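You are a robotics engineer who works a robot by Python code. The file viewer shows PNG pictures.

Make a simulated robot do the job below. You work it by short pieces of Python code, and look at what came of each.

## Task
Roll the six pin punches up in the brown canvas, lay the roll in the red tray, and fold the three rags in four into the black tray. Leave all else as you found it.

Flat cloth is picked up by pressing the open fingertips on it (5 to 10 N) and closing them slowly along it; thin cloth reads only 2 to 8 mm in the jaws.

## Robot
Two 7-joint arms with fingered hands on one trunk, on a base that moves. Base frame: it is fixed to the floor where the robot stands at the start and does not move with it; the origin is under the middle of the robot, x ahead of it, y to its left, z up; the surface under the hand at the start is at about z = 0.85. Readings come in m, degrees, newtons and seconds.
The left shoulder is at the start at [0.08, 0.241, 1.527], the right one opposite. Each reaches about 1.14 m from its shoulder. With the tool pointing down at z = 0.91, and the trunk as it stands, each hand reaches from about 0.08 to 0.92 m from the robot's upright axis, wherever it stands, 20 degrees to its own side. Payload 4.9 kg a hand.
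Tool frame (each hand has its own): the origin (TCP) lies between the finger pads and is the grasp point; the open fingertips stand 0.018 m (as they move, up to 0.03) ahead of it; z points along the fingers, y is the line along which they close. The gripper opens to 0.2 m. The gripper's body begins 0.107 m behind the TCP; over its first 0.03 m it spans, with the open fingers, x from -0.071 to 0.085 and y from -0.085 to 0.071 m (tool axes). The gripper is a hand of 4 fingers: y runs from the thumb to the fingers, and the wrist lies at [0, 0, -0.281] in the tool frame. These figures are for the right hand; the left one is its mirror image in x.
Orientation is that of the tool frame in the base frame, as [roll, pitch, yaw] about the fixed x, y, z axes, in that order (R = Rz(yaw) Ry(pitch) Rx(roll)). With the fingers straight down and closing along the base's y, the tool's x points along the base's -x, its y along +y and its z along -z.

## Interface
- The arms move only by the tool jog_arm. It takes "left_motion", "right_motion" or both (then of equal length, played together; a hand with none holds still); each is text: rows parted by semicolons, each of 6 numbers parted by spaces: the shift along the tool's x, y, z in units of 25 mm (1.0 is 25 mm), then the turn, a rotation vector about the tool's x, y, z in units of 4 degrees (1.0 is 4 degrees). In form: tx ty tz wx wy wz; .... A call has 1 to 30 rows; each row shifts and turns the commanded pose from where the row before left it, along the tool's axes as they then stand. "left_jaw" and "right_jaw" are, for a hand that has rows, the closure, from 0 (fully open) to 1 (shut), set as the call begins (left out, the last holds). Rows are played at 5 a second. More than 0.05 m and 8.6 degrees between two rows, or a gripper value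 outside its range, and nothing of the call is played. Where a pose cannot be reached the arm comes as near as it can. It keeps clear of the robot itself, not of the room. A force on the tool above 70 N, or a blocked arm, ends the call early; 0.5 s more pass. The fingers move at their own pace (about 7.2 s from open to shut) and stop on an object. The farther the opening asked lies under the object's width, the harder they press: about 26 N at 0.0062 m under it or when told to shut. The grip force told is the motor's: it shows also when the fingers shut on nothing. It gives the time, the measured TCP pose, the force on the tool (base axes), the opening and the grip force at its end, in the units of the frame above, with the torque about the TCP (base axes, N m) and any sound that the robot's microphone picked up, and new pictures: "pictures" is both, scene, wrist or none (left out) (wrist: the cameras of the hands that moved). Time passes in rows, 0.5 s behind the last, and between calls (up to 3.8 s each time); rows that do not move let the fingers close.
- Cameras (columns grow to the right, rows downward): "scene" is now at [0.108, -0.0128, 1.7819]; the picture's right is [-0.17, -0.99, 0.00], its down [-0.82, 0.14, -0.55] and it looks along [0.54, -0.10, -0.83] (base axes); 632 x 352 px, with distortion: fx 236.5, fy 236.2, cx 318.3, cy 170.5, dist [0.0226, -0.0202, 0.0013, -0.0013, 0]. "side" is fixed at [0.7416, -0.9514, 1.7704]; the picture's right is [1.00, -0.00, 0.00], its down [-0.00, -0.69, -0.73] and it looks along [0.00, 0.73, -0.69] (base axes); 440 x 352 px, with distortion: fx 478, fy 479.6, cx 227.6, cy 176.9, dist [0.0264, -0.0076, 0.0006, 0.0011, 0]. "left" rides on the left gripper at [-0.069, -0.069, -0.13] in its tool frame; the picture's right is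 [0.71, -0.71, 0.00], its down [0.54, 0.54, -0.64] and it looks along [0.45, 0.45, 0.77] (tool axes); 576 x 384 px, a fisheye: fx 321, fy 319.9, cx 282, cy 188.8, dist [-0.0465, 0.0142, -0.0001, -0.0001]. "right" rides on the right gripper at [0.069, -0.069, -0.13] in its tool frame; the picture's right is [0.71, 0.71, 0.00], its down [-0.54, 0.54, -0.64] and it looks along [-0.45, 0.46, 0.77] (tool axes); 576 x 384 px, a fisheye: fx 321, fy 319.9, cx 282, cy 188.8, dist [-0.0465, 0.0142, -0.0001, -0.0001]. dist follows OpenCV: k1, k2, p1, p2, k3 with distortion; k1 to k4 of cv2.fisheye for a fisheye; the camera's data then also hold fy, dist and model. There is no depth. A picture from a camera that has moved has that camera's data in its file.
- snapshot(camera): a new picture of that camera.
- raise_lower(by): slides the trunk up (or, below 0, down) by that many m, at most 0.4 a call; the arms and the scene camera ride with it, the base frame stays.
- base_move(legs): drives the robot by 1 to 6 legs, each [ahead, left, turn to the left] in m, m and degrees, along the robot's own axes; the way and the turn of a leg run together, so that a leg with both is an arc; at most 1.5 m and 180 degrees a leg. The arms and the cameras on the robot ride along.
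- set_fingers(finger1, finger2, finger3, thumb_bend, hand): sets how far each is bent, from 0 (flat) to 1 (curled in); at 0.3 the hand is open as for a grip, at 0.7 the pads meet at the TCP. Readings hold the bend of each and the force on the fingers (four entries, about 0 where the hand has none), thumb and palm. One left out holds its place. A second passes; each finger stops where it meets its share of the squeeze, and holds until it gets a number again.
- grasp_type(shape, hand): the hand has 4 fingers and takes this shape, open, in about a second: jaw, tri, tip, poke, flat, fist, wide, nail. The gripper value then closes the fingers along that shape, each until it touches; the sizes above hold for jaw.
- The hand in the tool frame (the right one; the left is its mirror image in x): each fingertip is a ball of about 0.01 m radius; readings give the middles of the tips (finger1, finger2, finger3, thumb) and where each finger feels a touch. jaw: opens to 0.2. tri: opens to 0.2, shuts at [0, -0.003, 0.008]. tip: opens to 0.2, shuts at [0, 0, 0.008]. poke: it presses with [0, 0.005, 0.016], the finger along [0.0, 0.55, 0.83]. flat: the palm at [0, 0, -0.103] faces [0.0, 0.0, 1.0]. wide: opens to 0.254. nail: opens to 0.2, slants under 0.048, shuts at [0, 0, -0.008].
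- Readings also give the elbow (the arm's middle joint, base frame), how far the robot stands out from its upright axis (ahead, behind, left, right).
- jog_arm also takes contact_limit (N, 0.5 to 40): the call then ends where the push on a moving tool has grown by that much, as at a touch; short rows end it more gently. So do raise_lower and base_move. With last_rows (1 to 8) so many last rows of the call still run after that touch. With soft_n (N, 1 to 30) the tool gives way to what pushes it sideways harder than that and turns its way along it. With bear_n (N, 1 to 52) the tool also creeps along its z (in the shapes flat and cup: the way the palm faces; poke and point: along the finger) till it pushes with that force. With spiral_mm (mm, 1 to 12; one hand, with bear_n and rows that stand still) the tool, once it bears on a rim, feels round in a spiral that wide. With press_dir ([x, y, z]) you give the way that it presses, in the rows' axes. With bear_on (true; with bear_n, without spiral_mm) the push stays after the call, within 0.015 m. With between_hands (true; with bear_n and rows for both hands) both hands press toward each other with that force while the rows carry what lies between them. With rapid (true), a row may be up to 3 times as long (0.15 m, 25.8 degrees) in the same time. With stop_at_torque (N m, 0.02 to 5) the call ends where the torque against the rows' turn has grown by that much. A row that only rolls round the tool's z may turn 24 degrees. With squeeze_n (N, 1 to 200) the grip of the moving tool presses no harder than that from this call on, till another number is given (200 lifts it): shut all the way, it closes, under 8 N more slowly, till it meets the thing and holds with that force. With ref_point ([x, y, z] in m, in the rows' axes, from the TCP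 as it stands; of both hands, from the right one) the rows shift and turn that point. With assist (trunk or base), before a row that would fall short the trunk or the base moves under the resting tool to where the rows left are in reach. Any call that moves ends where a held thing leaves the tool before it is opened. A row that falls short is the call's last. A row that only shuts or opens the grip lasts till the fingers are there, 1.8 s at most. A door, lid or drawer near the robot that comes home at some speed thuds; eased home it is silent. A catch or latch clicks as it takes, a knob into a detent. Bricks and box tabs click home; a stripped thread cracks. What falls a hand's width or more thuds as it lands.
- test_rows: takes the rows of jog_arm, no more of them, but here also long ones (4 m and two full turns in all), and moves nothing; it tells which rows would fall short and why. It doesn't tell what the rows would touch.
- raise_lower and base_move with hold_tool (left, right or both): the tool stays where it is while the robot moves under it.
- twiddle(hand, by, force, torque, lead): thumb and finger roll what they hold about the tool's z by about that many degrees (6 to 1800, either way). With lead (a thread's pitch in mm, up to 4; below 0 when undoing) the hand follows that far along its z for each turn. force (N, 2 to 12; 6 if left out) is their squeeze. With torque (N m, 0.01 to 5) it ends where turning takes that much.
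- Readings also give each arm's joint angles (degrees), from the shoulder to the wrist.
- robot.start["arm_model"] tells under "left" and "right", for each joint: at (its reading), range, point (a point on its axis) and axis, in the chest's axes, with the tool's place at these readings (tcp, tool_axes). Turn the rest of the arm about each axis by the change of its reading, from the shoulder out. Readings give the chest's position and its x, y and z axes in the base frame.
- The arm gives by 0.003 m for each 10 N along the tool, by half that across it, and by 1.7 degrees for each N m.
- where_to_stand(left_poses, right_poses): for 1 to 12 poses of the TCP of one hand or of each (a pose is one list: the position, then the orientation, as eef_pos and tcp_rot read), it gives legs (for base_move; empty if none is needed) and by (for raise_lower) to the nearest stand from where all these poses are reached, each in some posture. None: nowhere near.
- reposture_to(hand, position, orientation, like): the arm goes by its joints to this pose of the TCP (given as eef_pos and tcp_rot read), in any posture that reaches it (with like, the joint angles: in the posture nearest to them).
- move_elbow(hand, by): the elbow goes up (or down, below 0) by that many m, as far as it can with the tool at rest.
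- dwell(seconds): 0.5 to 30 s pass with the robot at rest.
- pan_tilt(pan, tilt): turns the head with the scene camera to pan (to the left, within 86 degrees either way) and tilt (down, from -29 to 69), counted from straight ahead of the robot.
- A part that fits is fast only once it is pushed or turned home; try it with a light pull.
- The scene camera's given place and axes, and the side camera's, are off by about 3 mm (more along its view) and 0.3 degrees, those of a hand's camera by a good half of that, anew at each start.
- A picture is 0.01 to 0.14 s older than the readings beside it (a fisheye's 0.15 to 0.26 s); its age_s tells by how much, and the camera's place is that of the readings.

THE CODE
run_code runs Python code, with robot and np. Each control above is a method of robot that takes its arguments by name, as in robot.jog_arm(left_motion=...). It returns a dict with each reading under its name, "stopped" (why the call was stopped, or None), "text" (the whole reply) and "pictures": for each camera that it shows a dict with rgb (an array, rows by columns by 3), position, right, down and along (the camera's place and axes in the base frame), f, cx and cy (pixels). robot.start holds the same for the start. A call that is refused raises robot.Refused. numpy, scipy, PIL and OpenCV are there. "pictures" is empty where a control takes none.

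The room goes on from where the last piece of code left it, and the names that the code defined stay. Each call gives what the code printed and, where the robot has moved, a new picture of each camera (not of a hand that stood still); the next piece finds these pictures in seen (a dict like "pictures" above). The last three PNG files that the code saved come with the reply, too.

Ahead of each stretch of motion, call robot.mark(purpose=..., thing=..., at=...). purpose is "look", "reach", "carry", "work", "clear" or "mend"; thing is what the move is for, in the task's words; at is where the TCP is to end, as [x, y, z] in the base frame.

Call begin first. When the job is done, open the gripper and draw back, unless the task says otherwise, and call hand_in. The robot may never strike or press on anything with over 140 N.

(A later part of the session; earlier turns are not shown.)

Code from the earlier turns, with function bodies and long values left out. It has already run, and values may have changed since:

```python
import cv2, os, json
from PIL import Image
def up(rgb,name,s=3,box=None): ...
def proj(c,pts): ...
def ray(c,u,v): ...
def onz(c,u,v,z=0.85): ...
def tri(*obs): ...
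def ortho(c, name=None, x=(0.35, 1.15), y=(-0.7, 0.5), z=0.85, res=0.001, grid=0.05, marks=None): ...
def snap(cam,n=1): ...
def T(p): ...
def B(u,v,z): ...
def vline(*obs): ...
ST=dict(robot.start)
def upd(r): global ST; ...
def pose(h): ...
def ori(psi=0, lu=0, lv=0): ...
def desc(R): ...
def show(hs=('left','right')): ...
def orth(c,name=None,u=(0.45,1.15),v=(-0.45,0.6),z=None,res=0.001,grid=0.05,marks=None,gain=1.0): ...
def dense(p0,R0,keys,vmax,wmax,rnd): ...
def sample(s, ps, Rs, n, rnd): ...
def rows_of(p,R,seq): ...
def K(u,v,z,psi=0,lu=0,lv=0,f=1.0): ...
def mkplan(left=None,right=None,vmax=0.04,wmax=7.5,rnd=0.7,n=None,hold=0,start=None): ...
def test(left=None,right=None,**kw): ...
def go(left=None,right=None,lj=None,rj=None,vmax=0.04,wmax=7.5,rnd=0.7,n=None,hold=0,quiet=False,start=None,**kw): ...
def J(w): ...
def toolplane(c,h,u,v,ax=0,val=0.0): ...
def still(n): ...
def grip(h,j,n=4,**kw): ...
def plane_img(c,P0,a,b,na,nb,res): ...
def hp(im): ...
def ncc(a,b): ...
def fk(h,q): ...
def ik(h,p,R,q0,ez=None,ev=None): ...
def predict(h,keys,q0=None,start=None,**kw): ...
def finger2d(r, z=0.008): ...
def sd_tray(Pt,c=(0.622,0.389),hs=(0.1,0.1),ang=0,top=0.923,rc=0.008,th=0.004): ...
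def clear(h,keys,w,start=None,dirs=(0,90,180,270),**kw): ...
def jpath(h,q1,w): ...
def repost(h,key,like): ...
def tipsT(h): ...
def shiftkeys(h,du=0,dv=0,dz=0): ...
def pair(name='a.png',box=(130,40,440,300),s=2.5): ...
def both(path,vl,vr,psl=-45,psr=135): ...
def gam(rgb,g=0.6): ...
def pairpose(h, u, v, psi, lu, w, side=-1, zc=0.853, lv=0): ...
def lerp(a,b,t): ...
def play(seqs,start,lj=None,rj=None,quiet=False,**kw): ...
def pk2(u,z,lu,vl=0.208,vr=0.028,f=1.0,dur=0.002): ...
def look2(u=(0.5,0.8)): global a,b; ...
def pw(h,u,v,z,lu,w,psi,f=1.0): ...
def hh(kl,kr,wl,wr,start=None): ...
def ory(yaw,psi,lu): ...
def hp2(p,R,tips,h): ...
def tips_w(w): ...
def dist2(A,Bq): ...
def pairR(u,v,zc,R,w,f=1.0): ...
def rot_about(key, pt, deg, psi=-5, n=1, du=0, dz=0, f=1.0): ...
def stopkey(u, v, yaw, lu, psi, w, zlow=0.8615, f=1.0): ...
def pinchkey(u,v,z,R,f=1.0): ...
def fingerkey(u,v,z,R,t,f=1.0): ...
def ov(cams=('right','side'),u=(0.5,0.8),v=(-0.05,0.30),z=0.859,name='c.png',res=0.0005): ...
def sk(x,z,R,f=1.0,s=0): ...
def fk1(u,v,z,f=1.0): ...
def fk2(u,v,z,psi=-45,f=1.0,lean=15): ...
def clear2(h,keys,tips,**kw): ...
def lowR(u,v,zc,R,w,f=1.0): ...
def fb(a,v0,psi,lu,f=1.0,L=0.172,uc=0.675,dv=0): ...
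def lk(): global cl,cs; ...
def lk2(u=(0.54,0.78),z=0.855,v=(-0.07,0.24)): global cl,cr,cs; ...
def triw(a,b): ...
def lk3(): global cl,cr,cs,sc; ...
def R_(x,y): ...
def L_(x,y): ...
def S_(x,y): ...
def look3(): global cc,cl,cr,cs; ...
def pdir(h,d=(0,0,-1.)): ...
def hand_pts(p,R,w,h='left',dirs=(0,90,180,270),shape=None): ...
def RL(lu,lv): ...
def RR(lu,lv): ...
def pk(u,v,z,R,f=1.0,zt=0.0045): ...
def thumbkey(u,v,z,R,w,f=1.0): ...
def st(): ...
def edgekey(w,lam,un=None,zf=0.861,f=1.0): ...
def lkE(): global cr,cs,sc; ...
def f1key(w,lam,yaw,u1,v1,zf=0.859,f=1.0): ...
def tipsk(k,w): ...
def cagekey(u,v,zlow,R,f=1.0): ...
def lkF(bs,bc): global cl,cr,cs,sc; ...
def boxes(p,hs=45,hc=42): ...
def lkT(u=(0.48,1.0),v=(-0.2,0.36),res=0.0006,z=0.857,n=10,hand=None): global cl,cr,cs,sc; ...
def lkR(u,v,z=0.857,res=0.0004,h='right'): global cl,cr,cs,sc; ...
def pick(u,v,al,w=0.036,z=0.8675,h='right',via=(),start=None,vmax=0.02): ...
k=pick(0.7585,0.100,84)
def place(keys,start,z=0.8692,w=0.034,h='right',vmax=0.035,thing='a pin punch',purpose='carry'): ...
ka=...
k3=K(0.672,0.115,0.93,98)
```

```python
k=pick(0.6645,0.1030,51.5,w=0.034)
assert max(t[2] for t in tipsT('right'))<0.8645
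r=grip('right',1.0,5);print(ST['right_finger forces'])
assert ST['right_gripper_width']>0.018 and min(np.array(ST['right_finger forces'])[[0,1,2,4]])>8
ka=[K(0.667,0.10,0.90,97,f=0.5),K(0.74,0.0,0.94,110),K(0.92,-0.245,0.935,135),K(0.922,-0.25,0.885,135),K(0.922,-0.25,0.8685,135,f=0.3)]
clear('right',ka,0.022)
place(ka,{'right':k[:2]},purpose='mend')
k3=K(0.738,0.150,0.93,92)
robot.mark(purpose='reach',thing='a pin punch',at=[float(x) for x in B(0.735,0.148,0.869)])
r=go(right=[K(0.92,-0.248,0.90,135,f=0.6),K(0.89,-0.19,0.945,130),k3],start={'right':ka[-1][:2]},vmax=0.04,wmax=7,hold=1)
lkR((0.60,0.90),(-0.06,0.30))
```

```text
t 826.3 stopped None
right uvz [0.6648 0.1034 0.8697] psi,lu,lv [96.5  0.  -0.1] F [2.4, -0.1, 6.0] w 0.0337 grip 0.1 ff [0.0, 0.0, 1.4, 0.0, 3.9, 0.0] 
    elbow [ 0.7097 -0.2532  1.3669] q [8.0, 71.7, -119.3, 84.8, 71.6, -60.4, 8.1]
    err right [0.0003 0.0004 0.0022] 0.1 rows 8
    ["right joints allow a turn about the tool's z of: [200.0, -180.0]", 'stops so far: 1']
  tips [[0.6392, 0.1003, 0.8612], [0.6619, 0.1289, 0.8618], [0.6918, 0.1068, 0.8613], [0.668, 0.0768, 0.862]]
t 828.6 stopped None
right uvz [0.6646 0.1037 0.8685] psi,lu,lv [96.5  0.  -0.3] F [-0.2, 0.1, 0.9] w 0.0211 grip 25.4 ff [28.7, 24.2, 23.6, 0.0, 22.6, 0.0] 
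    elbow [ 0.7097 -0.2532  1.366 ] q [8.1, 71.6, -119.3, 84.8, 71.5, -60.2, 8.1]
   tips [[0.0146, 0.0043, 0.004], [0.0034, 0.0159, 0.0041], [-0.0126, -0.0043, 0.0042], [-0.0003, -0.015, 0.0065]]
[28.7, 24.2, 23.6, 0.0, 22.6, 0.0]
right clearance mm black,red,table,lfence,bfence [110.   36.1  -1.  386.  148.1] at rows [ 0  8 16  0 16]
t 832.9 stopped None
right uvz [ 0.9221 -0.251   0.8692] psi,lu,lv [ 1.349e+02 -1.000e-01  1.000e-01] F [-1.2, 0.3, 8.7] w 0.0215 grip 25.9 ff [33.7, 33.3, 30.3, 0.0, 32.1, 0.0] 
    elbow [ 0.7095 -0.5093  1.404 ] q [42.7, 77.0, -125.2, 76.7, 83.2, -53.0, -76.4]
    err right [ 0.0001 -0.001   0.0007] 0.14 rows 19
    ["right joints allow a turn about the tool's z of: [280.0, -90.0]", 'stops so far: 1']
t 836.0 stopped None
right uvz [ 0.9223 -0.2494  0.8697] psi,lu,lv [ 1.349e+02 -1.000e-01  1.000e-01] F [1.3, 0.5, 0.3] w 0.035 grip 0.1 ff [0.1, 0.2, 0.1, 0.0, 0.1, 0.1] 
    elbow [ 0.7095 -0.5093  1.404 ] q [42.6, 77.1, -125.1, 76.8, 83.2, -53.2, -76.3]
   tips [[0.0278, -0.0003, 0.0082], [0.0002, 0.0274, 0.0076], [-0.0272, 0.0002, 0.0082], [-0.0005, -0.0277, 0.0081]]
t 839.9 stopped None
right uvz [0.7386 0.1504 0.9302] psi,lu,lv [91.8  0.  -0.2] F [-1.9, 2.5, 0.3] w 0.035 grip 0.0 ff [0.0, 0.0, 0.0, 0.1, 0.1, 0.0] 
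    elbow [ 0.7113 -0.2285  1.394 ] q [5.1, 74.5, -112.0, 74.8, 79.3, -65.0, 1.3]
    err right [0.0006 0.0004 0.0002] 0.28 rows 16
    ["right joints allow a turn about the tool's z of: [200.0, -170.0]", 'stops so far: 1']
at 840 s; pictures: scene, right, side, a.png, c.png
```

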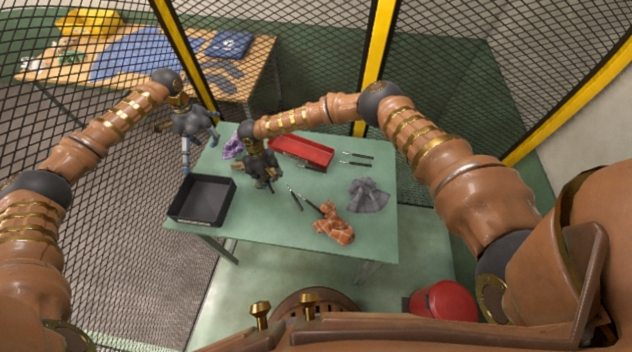

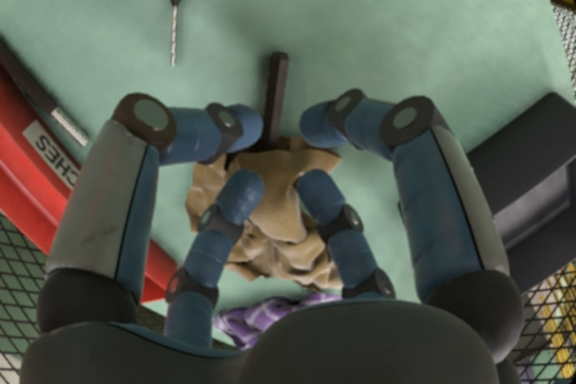

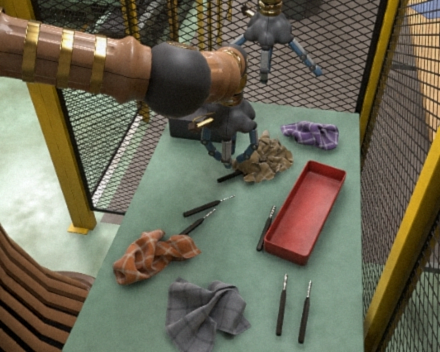

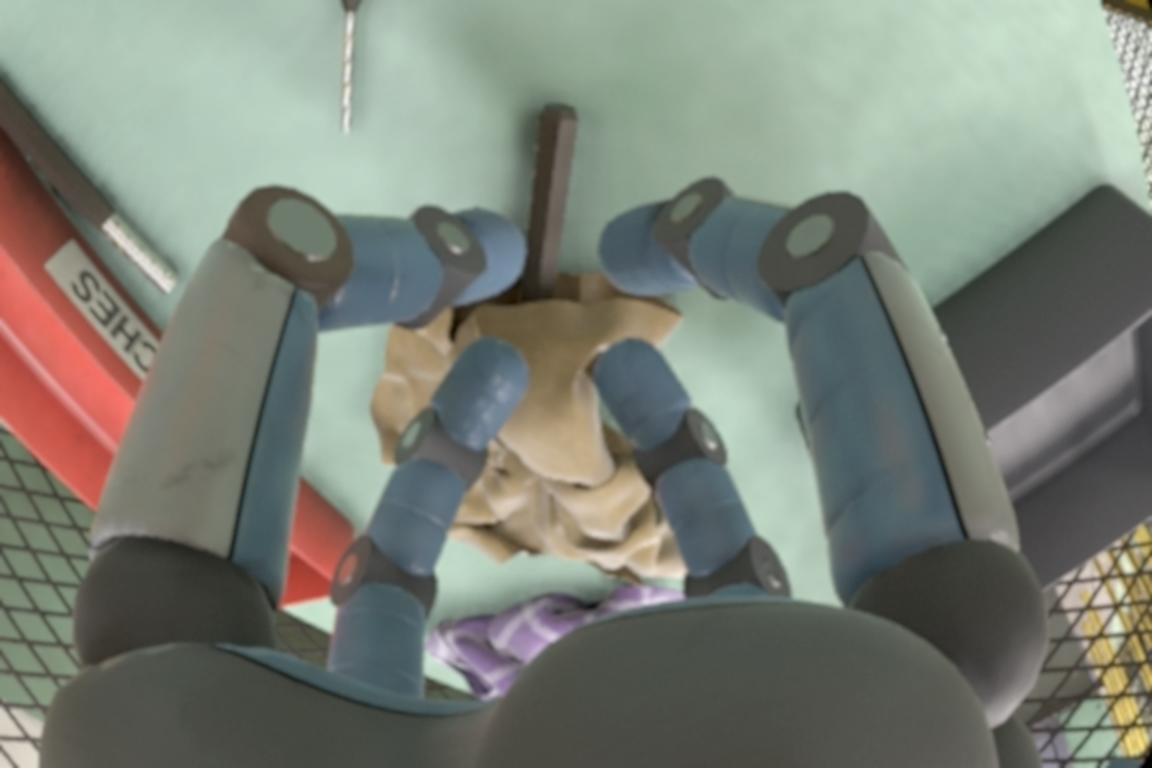

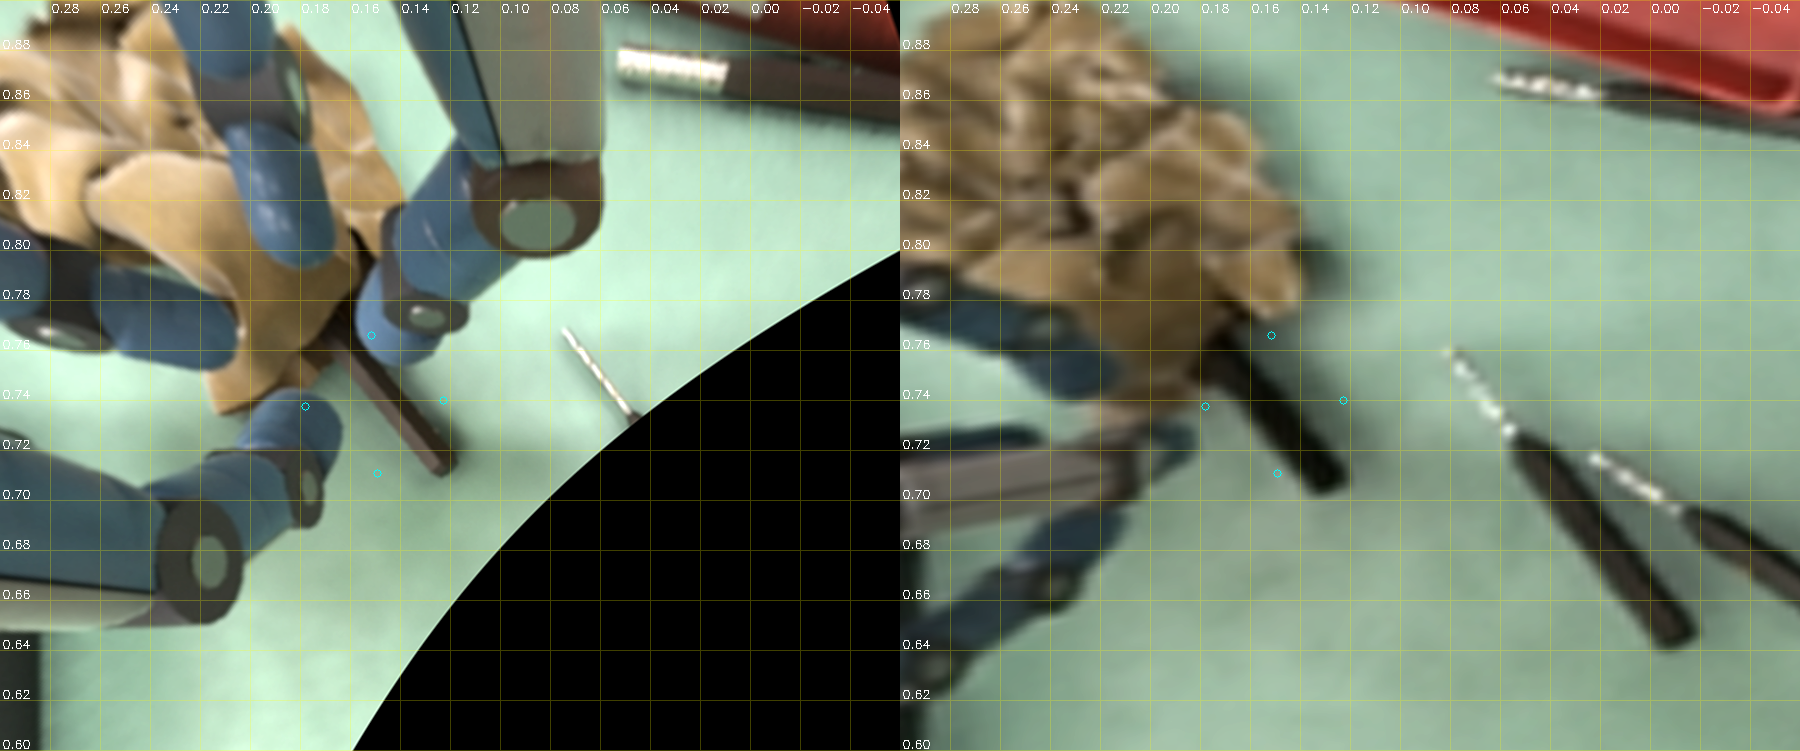

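```python
k=pick(0.7360,0.1412,40.5,w=0.034)
assert max(t[2] for t in tipsT('right'))<0.866
r=grip('right',1.0,5);print(ST['right_finger forces'])
assert ST['right_gripper_width']>0.018 and min(np.array(ST['right_finger forces'])[[0,1,2,4]])>8
ka=[K(0.728,0.134,0.874,85.5,f=0.5),K(0.665,0.08,0.885,85.5,f=0.5),K(0.68,0.01,0.935,100),K(0.785,-0.14,0.93,135),K(0.79,-0.148,0.885,135),K(0.79,-0.148,0.8695,135,f=0.3)]
clear('right',ka,0.022)
place(ka,{'right':k[:2]},purpose='mend')
k3=K(0.675,0.004,0.93,83)
robot.mark(purpose='reach',thing='a pin punch',at=[float(x) for x in B(0.675,0.004,0.869)])
r=go(right=[K(0.788,-0.146,0.90,135,f=0.6),K(0.76,-0.10,0.94,120),k3],start={'right':ka[-1][:2]},vmax=0.04,wmax=7,hold=1)
lkR((0.58,0.88),(-0.14,0.22))
```

```text
t 841.6 stopped None
right uvz [0.7357 0.1411 0.8693] psi,lu,lv [85.8  0.   0.1] F [-1.1, 1.8, 4.8] w 0.0353 grip 0.1 ff [2.4, 2.0, 0.2, 0.1, 0.8, 0.0] 
    elbow [ 0.695  -0.2223  1.356 ] q [3.8, 69.5, -113.3, 69.0, 77.0, -61.8, 5.1]
    err right [-0.0003 -0.0001  0.0018] 0.32 rows 8
    ["right joints allow a turn about the tool's z of: [170.0, -170.0]", 'stops so far: 1']
  tips [[0.708, 0.1428, 0.8611], [0.7375, 0.1685, 0.8617], [0.7629, 0.1393, 0.8611], [0.7342, 0.1134, 0.8612]]
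t 843.9 stopped None
right uvz [0.736  0.1404 0.8686] psi,lu,lv [85.7 -0.1  0.2] F [-1.8, 1.6, 5.8] w 0.0224 grip 25.7 ff [29.9, 22.0, 24.3, 0.0, 20.6, 0.0] 
    elbow [ 0.695  -0.2223  1.356 ] q [3.8, 69.5, -113.4, 69.0, 76.9, -61.8, 5.2]
   tips [[0.0132, 0.004, 0.0031], [0.0022, 0.0139, 0.0034], [-0.0126, -0.0045, 0.0037], [0.0005, -0.0158, 0.0048]]
[29.9, 22.0, 24.3, 0.0, 20.6, 0.0]
right clearance mm black,red,table,lfence,bfence [ 78.4  24.2   0.  352.  280.1] at rows [ 0 15 15  0 15]
t 848.0 stopped None
right uvz [ 0.7908 -0.1488  0.8702] psi,lu,lv [ 1.35e+02 -1.00e-01  1.00e-01] F [1.6, 2.5, 2.4] w 0.0221 grip 26.4 ff [27.8, 22.9, 24.2, 0.1, 24.6, 0.0] 
    elbow [ 0.7261 -0.4667  1.417 ] q [36.2, 79.0, -129.9, 94.6, 71.9, -52.3, -48.2]
    err right [ 0.0008 -0.0008  0.0007] 0.2 rows 18
    ["right joints allow a turn about the tool's z of: [270.0, -130.0]", 'stops so far: 1']
t 850.4 stopped None
right uvz [ 0.7902 -0.1487  0.8697] psi,lu,lv [ 1.35e+02 -1.00e-01  1.00e-01] F [0.9, 0.8, 1.0] w 0.0337 grip 0.1 ff [0.5, 0.0, 0.0, 0.0, 1.6, 0.0] 
    elbow [ 0.7261 -0.4667  1.416 ] q [36.3, 79.0, -129.9, 94.7, 71.6, -52.2, -48.0]
   tips [[0.0278, -0.0002, 0.0079], [-0.0001, 0.0259, 0.009], [-0.0251, -0.0011, 0.0079], [0.0002, -0.0268, 0.0076]]
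t 853.2 stopped None
right uvz [0.6753 0.0043 0.9301] psi,lu,lv [83.1  0.1 -0.1] F [-0.5, 0.6, 1.3] w 0.0337 grip 0.1 ff [0.1, 0.0, 0.1, 0.0, 0.0, 0.1] 
    elbow [ 0.7294 -0.3726  1.384 ] q [24.6, 73.8, -117.8, 102.7, 66.2, -67.8, 21.8]
    err right [0.0003 0.0003 0.0001] 0.17 rows 12
    ["right joints allow a turn about the tool's z of: [200.0, -200.0]", 'stops so far: 1']
at 853 s; pictures: scene, right, side, a.png, c.png
```

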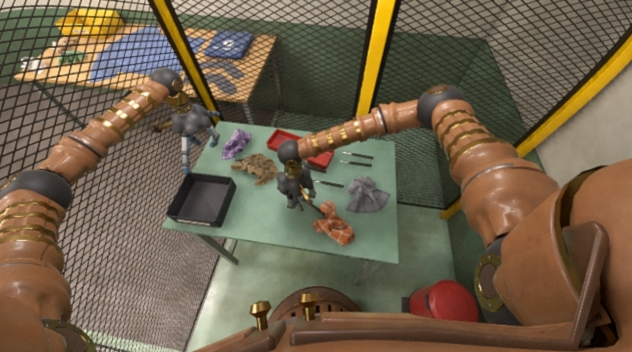

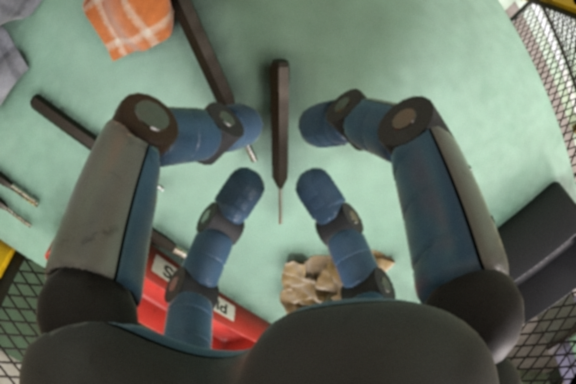

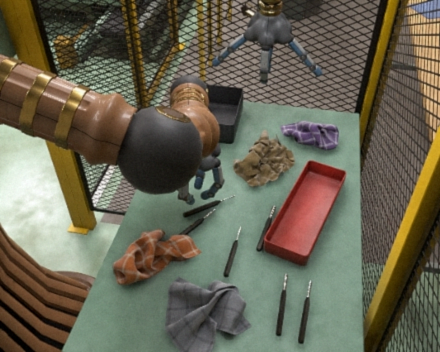

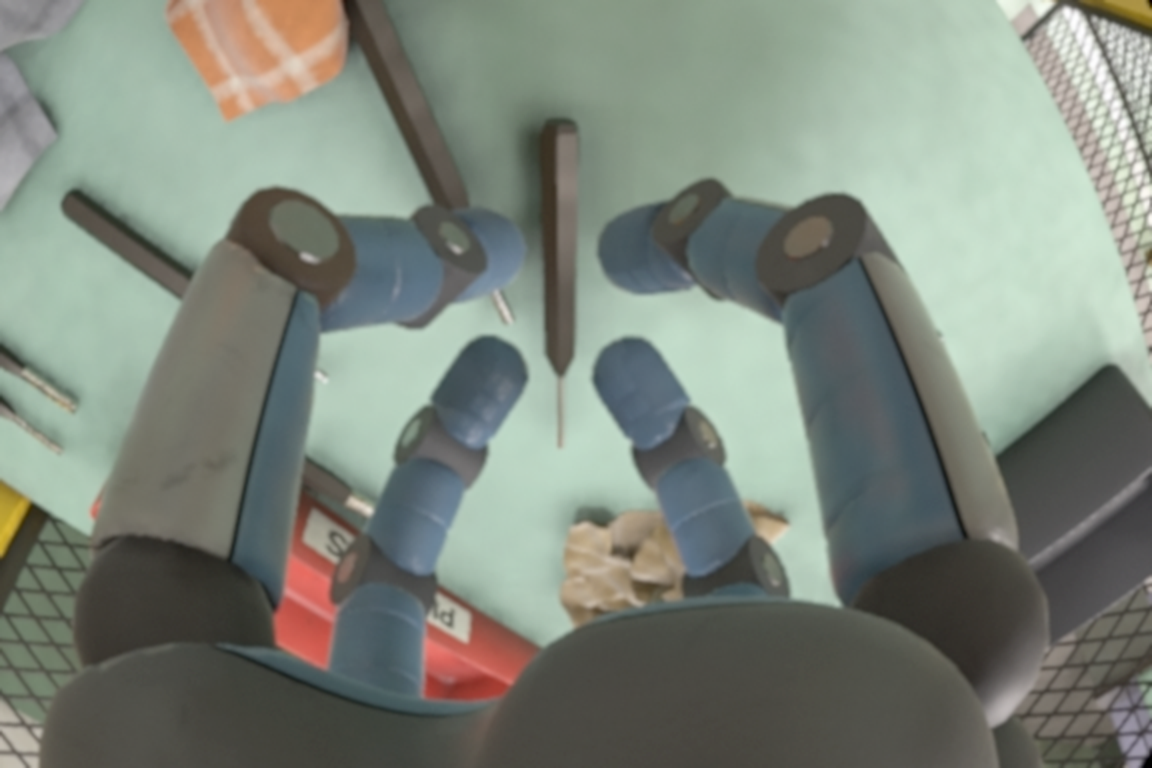

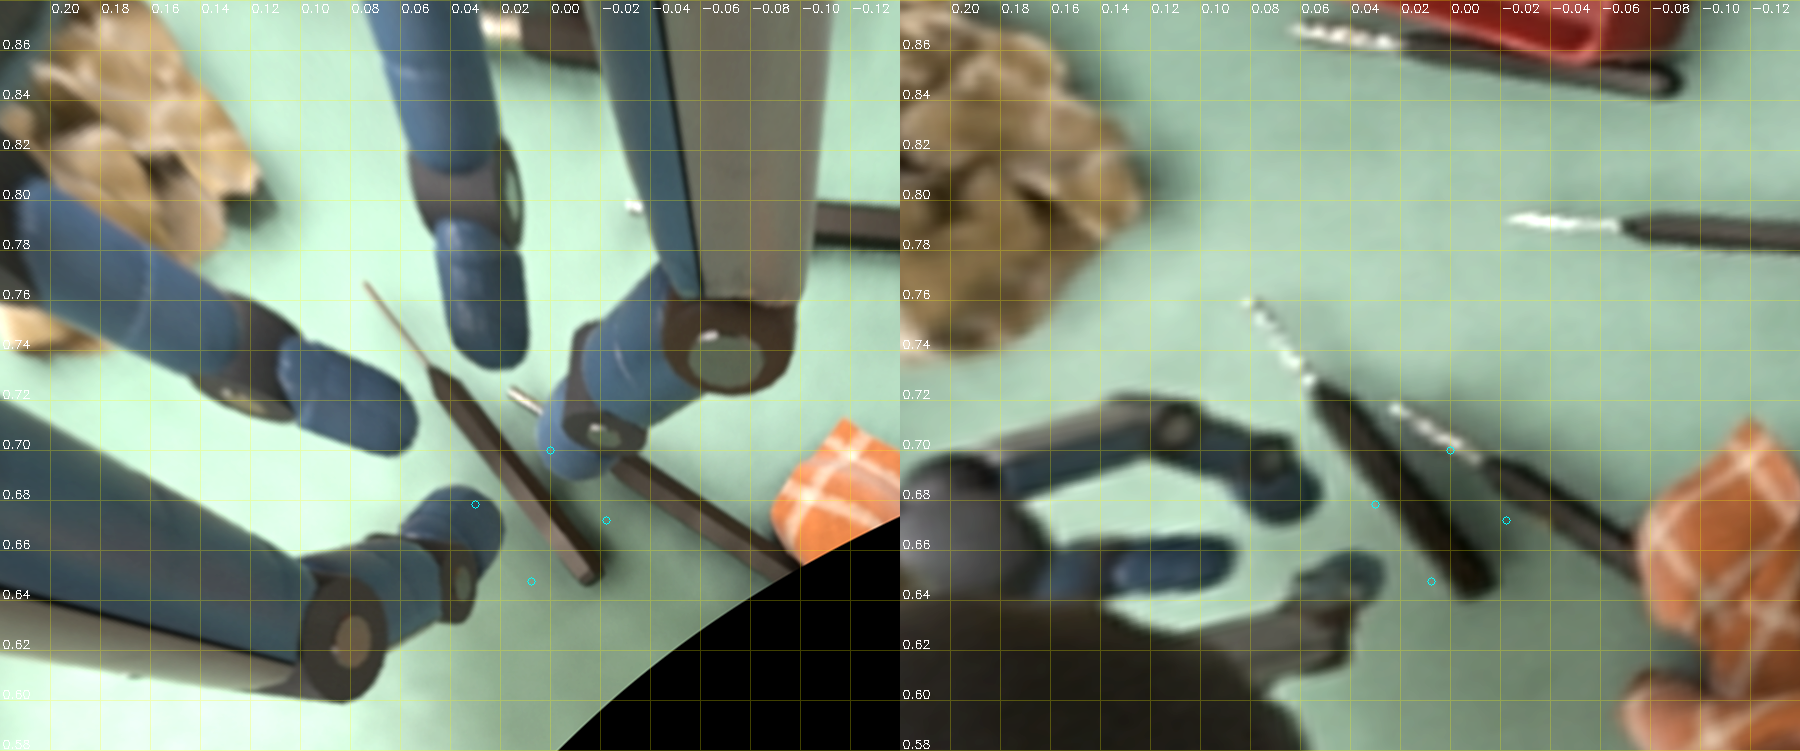

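```python
k=pick(0.6733,0.0018,38,w=0.032)
assert max(t[2] for t in tipsT('right'))<0.8655
r=grip('right',1.0,5);print(ST['right_finger forces'])
assert ST['right_gripper_width']>0.018 and min(np.array(ST['right_finger forces'])[[0,1,2,4]])>8
ka=[K(0.674,0.003,0.90,83,f=0.5),K(0.70,-0.04,0.935,100),K(0.745,-0.14,0.93,135),K(0.745,-0.148,0.885,135),K(0.745,-0.148,0.8695,135,f=0.3)]
place(ka,{'right':k[:2]},purpose='mend')
k3=K(0.79,0.11,0.99,120)
robot.mark(purpose='reach',thing='the brown canvas',at=[float(x) for x in B(0.79,0.17,0.869)])
hh(None,[k3],0.035,0.035)
r=go(right=[K(0.745,-0.146,0.90,135,f=0.6),K(0.755,-0.10,0.95,132),k3],start={'right':ka[-1][:2]},vmax=0.04,wmax=7,hold=1)
cr=snap('right',4);cl=snap('left',4);cs=snap('side',16);sc=snap('scene',16)
up(np.hstack([gam(cl['rgb'],0.75),gam(cr['rgb'],0.75)]),'a.png',1.7)
up(gam(cs['rgb'],0.7),'b.png',13,(222,120,310,195))
Image.fromarray(np.hstack([orth(c,None,u=(0.70,0.96),v=(0.08,0.36),z=0.865,res=0.00045,gain=1.3,grid=0.02) for c in (cl,cr,cs)])).save('c.png')
```

```text
t 855.0 stopped None
right uvz [0.6726 0.002  0.8694] psi,lu,lv [83.1  0.1  0.1] F [-1.2, -1.4, 5.8] w 0.032 grip 0.0 ff [1.2, 0.0, 1.9, 0.0, 2.4, 0.0] 
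    elbow [ 0.7164 -0.3628  1.349 ] q [23.3, 69.2, -120.7, 96.5, 62.9, -64.2, 20.3]
    err right [-0.0007  0.0002  0.0019] 0.17 rows 8
    ["right joints allow a turn about the tool's z of: [200.0, -200.0]", 'stops so far: 1']
  tips [[0.6459, 0.0051, 0.8613], [0.6763, 0.0269, 0.8615], [0.6981, -0.001, 0.8613], [0.6694, -0.0242, 0.8614]]
t 857.1 stopped None
right uvz [0.6725 0.0027 0.868 ] psi,lu,lv [83.1  0.1 -0.1] F [0.1, 1.1, 4.2] w 0.0224 grip 25.8 ff [27.3, 23.3, 24.6, 0.1, 20.3, 0.0] 
    elbow [ 0.7154 -0.3629  1.348 ] q [23.3, 69.0, -120.8, 96.4, 62.8, -64.0, 20.3]
   tips [[0.014, 0.0043, 0.0047], [0.0019, 0.0143, 0.0039], [-0.0128, -0.0048, 0.0035], [-0.0003, -0.0161, 0.0062]]
[27.3, 23.3, 24.6, 0.1, 20.3, 0.0]
t 860.4 stopped None
right uvz [ 0.7452 -0.1489  0.87  ] psi,lu,lv [ 1.349e+02 -1.000e-01  3.000e-01] F [1.3, 1.6, 0.8] w 0.0218 grip 25.7 ff [30.1, 30.2, 30.4, 0.0, 27.5, 0.1] 
    elbow [ 0.7202 -0.4789  1.406 ] q [38.0, 77.7, -130.2, 101.0, 65.7, -54.8, -41.4]
    err right [ 0.0002 -0.0009  0.0005] 0.33 rows 14
    ["right joints allow a turn about the tool's z of: [270.0, -140.0]", 'stops so far: 1']
t 862.0 stopped None
right uvz [ 0.745  -0.1487  0.8697] psi,lu,lv [ 1.349e+02 -1.000e-01  1.000e-01] F [0.8, 1.5, -0.3] w 0.0343 grip 0.0 ff [0.1, 0.0, 0.1, 0.1, 0.0, 0.1] 
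    elbow [ 0.7202 -0.4789  1.406 ] q [38.1, 77.6, -130.2, 101.0, 65.6, -54.7, -41.4]
   tips [[0.027, 0.0001, 0.0082], [0.0004, 0.027, 0.0075], [-0.0254, -0.0001, 0.0083], [0.001, -0.0268, 0.0069]]
hand-hand mm [398. 368. 332. 295. 257. 219. 182. 153. 141.]
t 865.2 stopped None
right uvz [0.7907 0.1098 0.9895] psi,lu,lv [119.9   0.2   0.3] F [1.3, 0.3, -1.5] w 0.0347 grip 0.1 ff [0.1, 0.0, 0.1, 0.0, 0.0, 0.1] 
    elbow [ 0.7345 -0.2721  1.433 ] q [11.5, 79.8, -110.6, 78.8, 83.3, -68.2, -31.3]
    err right [ 0.0007 -0.0002 -0.0005] 0.37 rows 12
    ["right joints allow a turn about the tool's z of: [210.0, -140.0]", 'stops so far: 1']
at 865 s; pictures: scene, right, side, a.png, b.png, c.png
```

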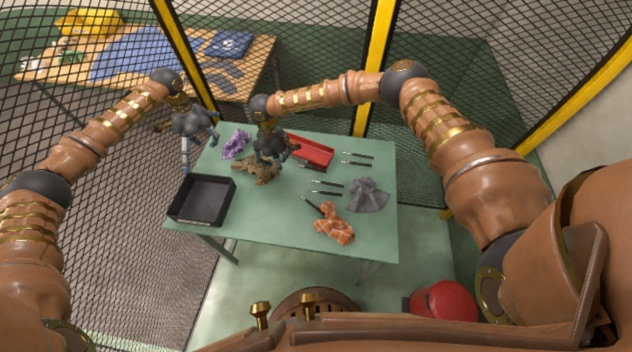

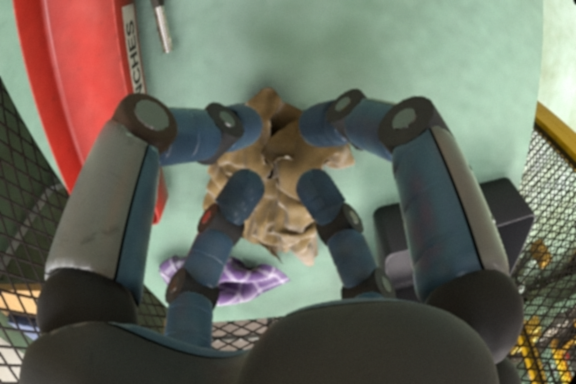

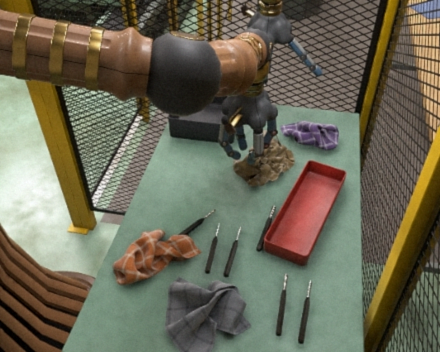

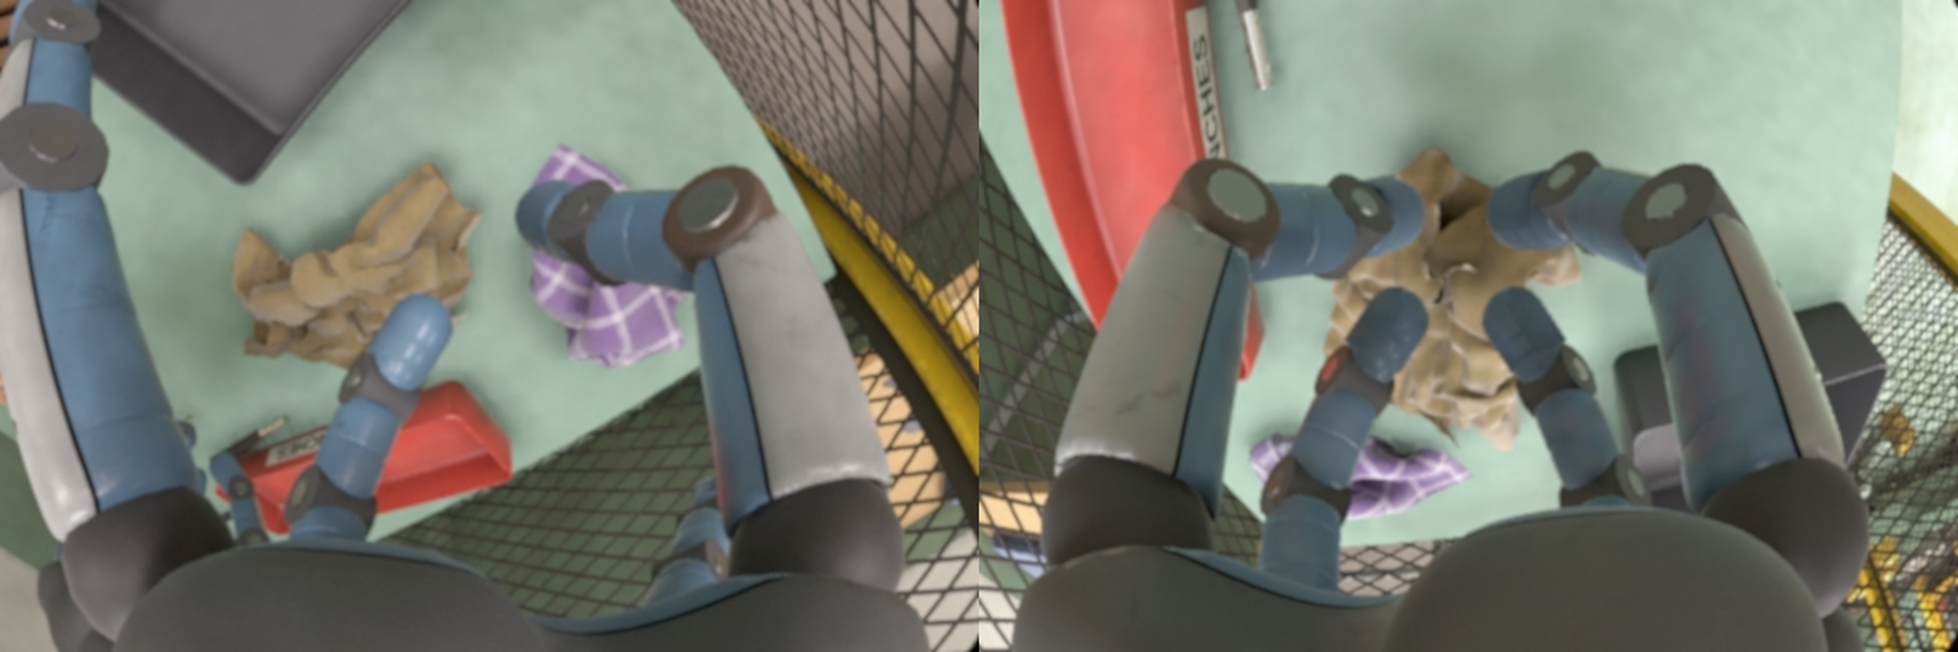

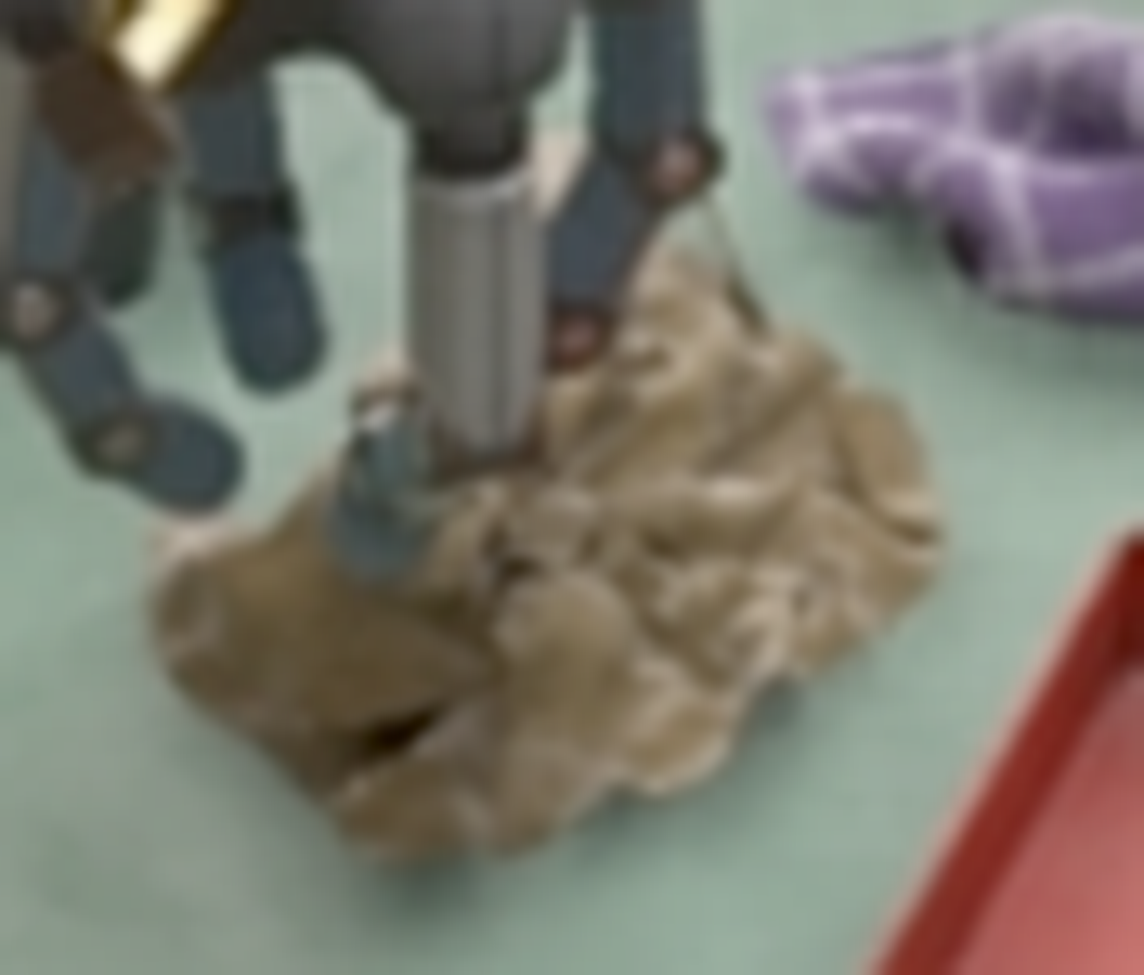

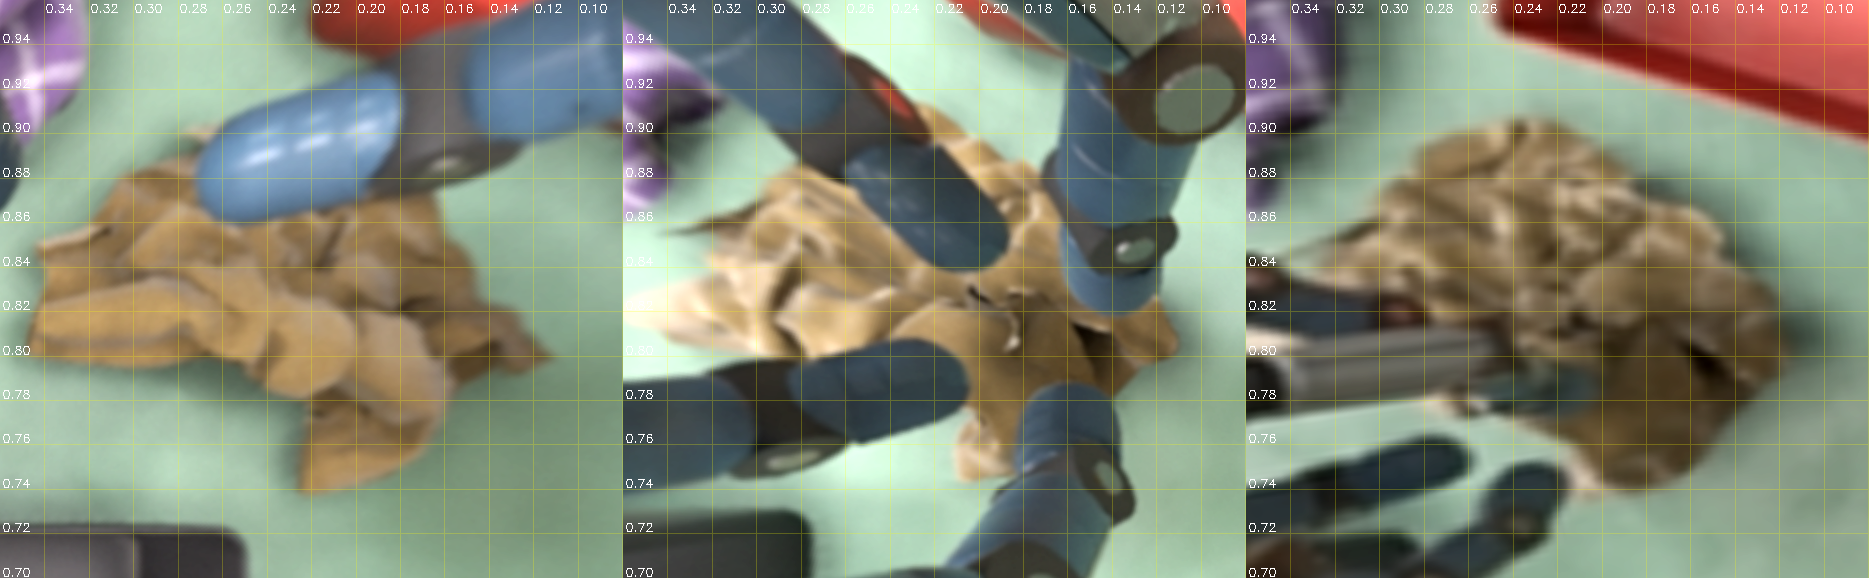

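```python
cr=snap('right',12);cl=snap('left',12)
def enh(rgb,box,s,name,g=0.8,sh=1.0):
    im=Image.fromarray(gam(rgb,g)).crop(box);im=np.array(im.resize((int(im.width*s),int(im.height*s)),Image.BICUBIC)).astype(np.float32)
    im=im+sh*(im-cv2.GaussianBlur(im,(0,0),s*1.5));im=np.clip(im,0,255).astype(np.uint8)
    if name: Image.fromarray(im).save(name)
    return im
_=enh(cl['rgb'],(125,85,300,230),8,'a.png',0.9)
_=enh(cr['rgb'],(190,75,370,275),6.5,'b.png',0.8)
```

```text
at 865 s; pictures: a.png, b.png
```

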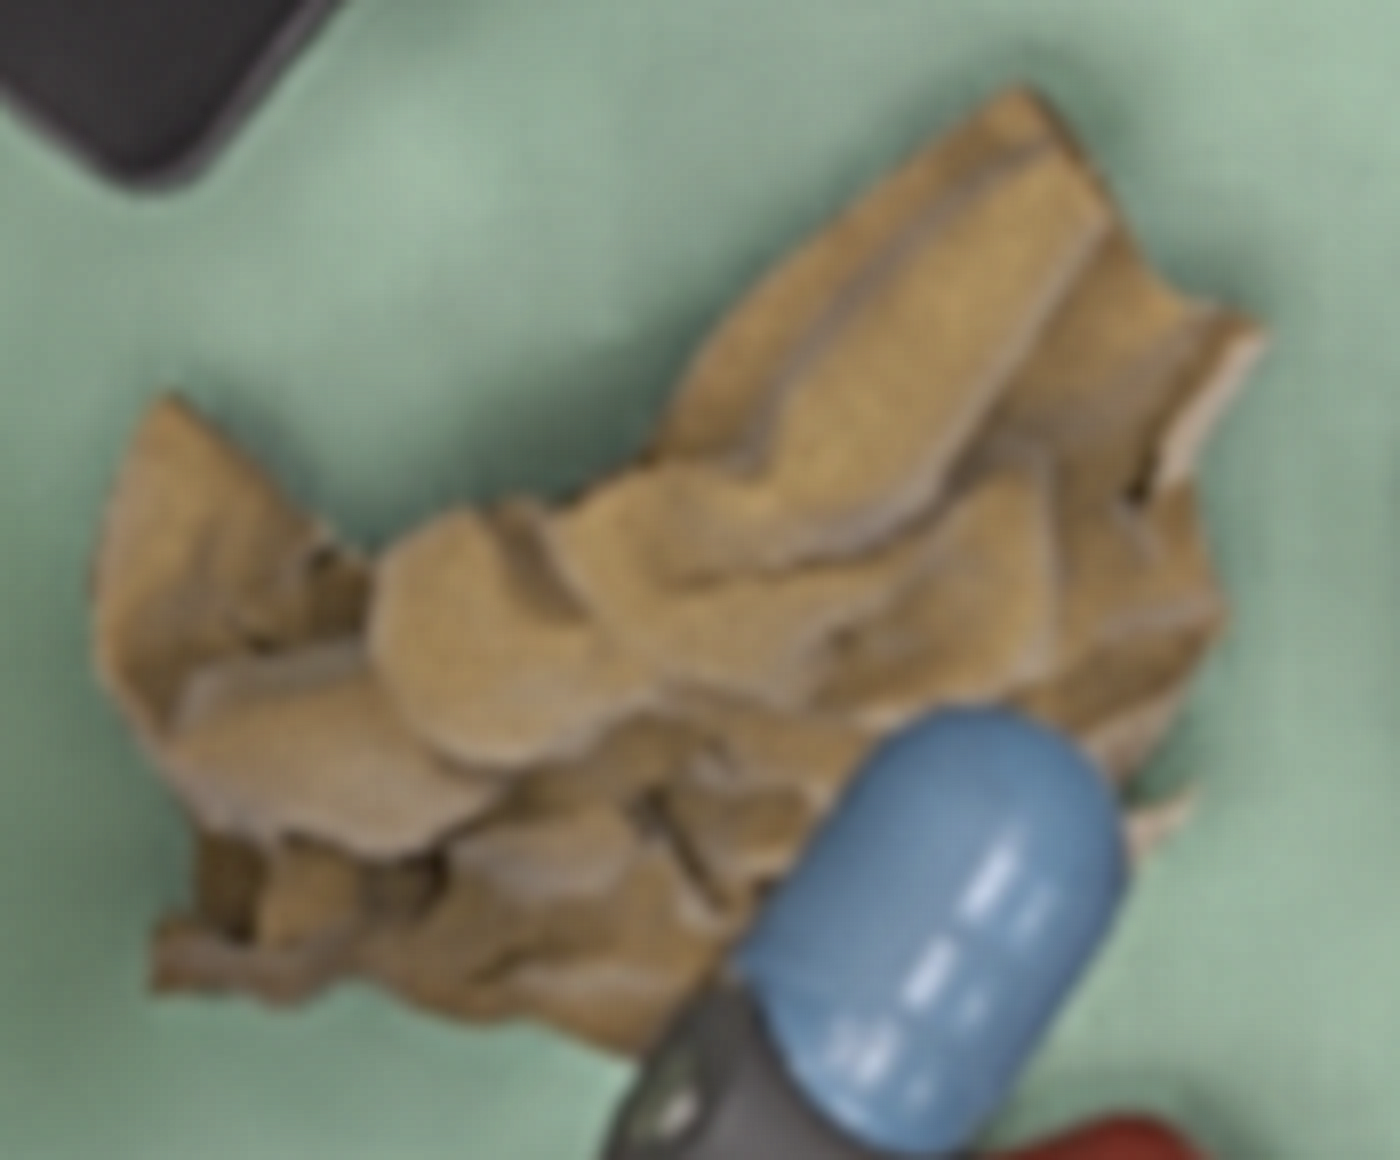

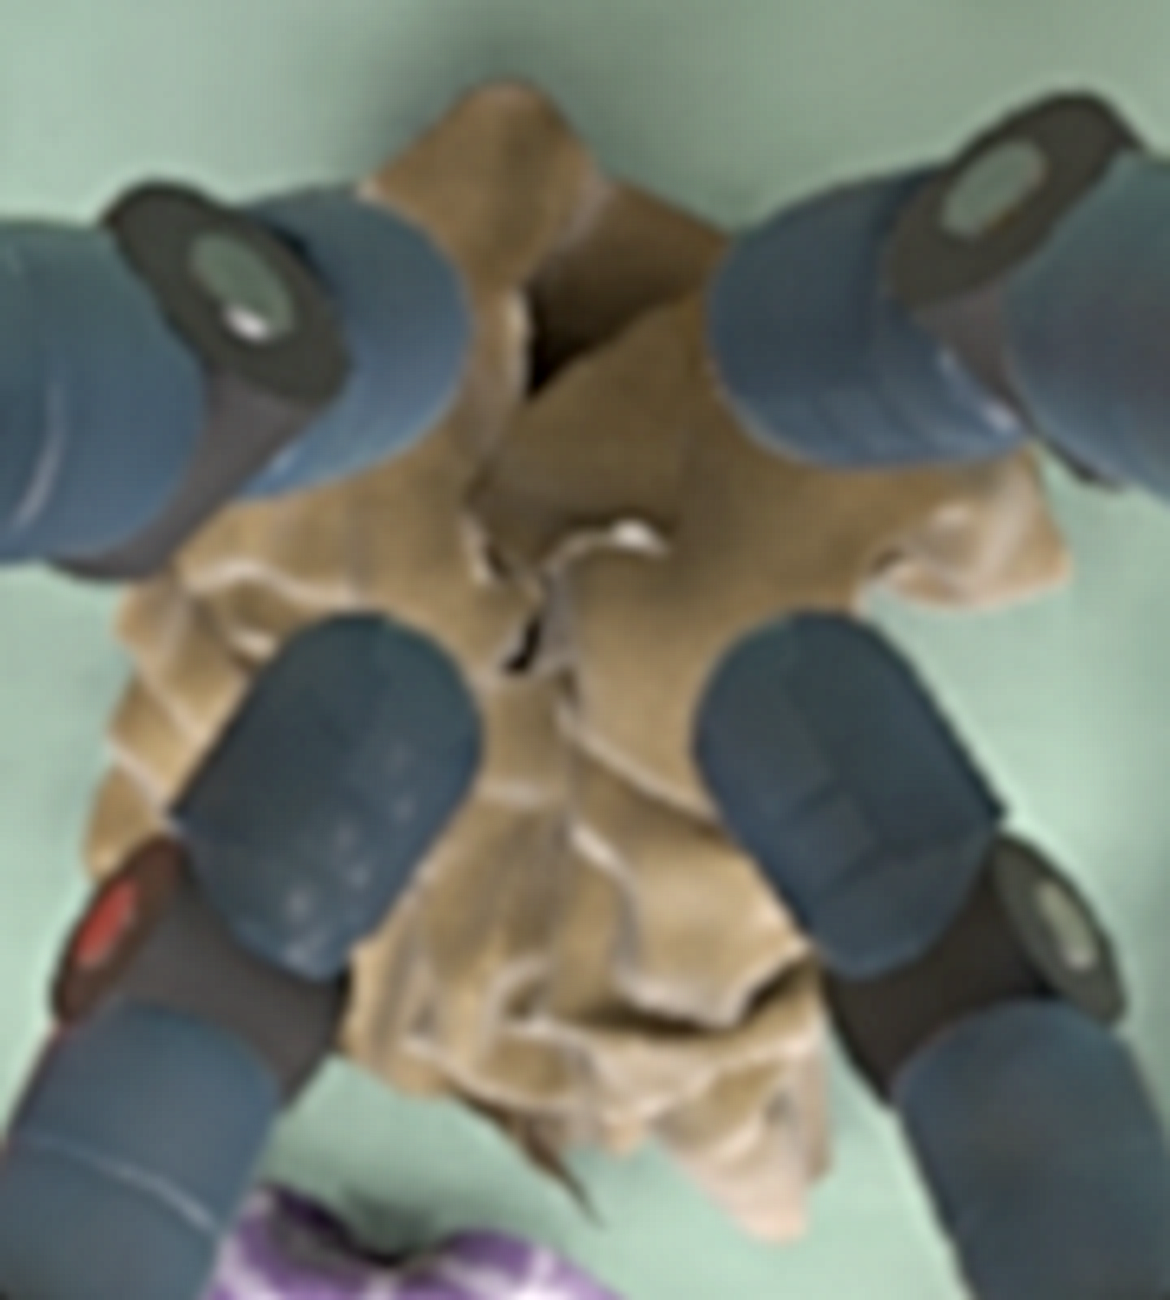

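```python
def L8(x,y): return (cl,125+x/8,85+y/8)
def R6(x,y): return (cr,190+x/6.5,75+y/6.5)
for a,b in [(L8(500,790),R6(665,548)),(L8(390,850),R6(665,548)),(L8(1270,330),R6(600,1220)),(L8(1015,90),R6(790,1235)),(L8(165,395),R6(1065,575)),(L8(155,985),R6(510,85)),(L8(650,810),R6(520,660))]:
    p,e=tri(a,b);print(T(p),e)
# epipolar line of the right-camera corner in the left and side pictures
im=enh(cl['rgb'],(125,85,300,230),7,None,0.9);im2=enh(cs['rgb'],(222,120,310,195),13.54,None,0.8)
for z in np.arange(0.86,0.921,0.01):
    for px,col in ((R6(665,548),(255,0,0)),(R6(560,560),(0,0,255))):
        p=onz(*px,z);q=proj(cl,np.array([p]))[0];cv2.circle(im,(int((q[0]-125)*7),int((q[1]-85)*7)),4,col,-1);cv2.putText(im,'%d'%round(z*100),(int((q[0]-125)*7)+5,int((q[1]-85)*7)),0,0.45,col,1)
        q=proj(cs,np.array([p]))[0];cv2.circle(im2,(int((q[0]-222)*13.54),int((q[1]-120)*13.54)),4,col,-1)
    print(round(z,2),T(onz(*R6(665,548),z)))
Image.fromarray(im).save('a.png');Image.fromarray(im2).save('b.png')
```

```text
[0.813  0.195  0.8589] [0.0102, 0.0102]
[0.8066 0.1837 0.874 ] [0.0059, 0.0059]
[0.8528 0.3439 0.864 ] [0.0011, 0.0011]
[0.8084 0.3484 0.8709] [0.0079, 0.0079]
[0.7414 0.2166 0.8543] [0.0018, 0.0018]
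[0.8017 0.112  0.8637] [0.0017, 0.0017]
[0.8372 0.2097 0.8584] [0.0069, 0.0069]
0.86 [0.8026 0.1918 0.86  ]
0.87 [0.8012 0.1851 0.87  ]
0.88 [0.7998 0.1784 0.88  ]
0.89 [0.7984 0.1717 0.89  ]
0.9 [0.797 0.165 0.9  ]
0.91 [0.7956 0.1583 0.91  ]
0.92 [0.7942 0.1516 0.92  ]
at 865 s; pictures: a.png, b.png
```

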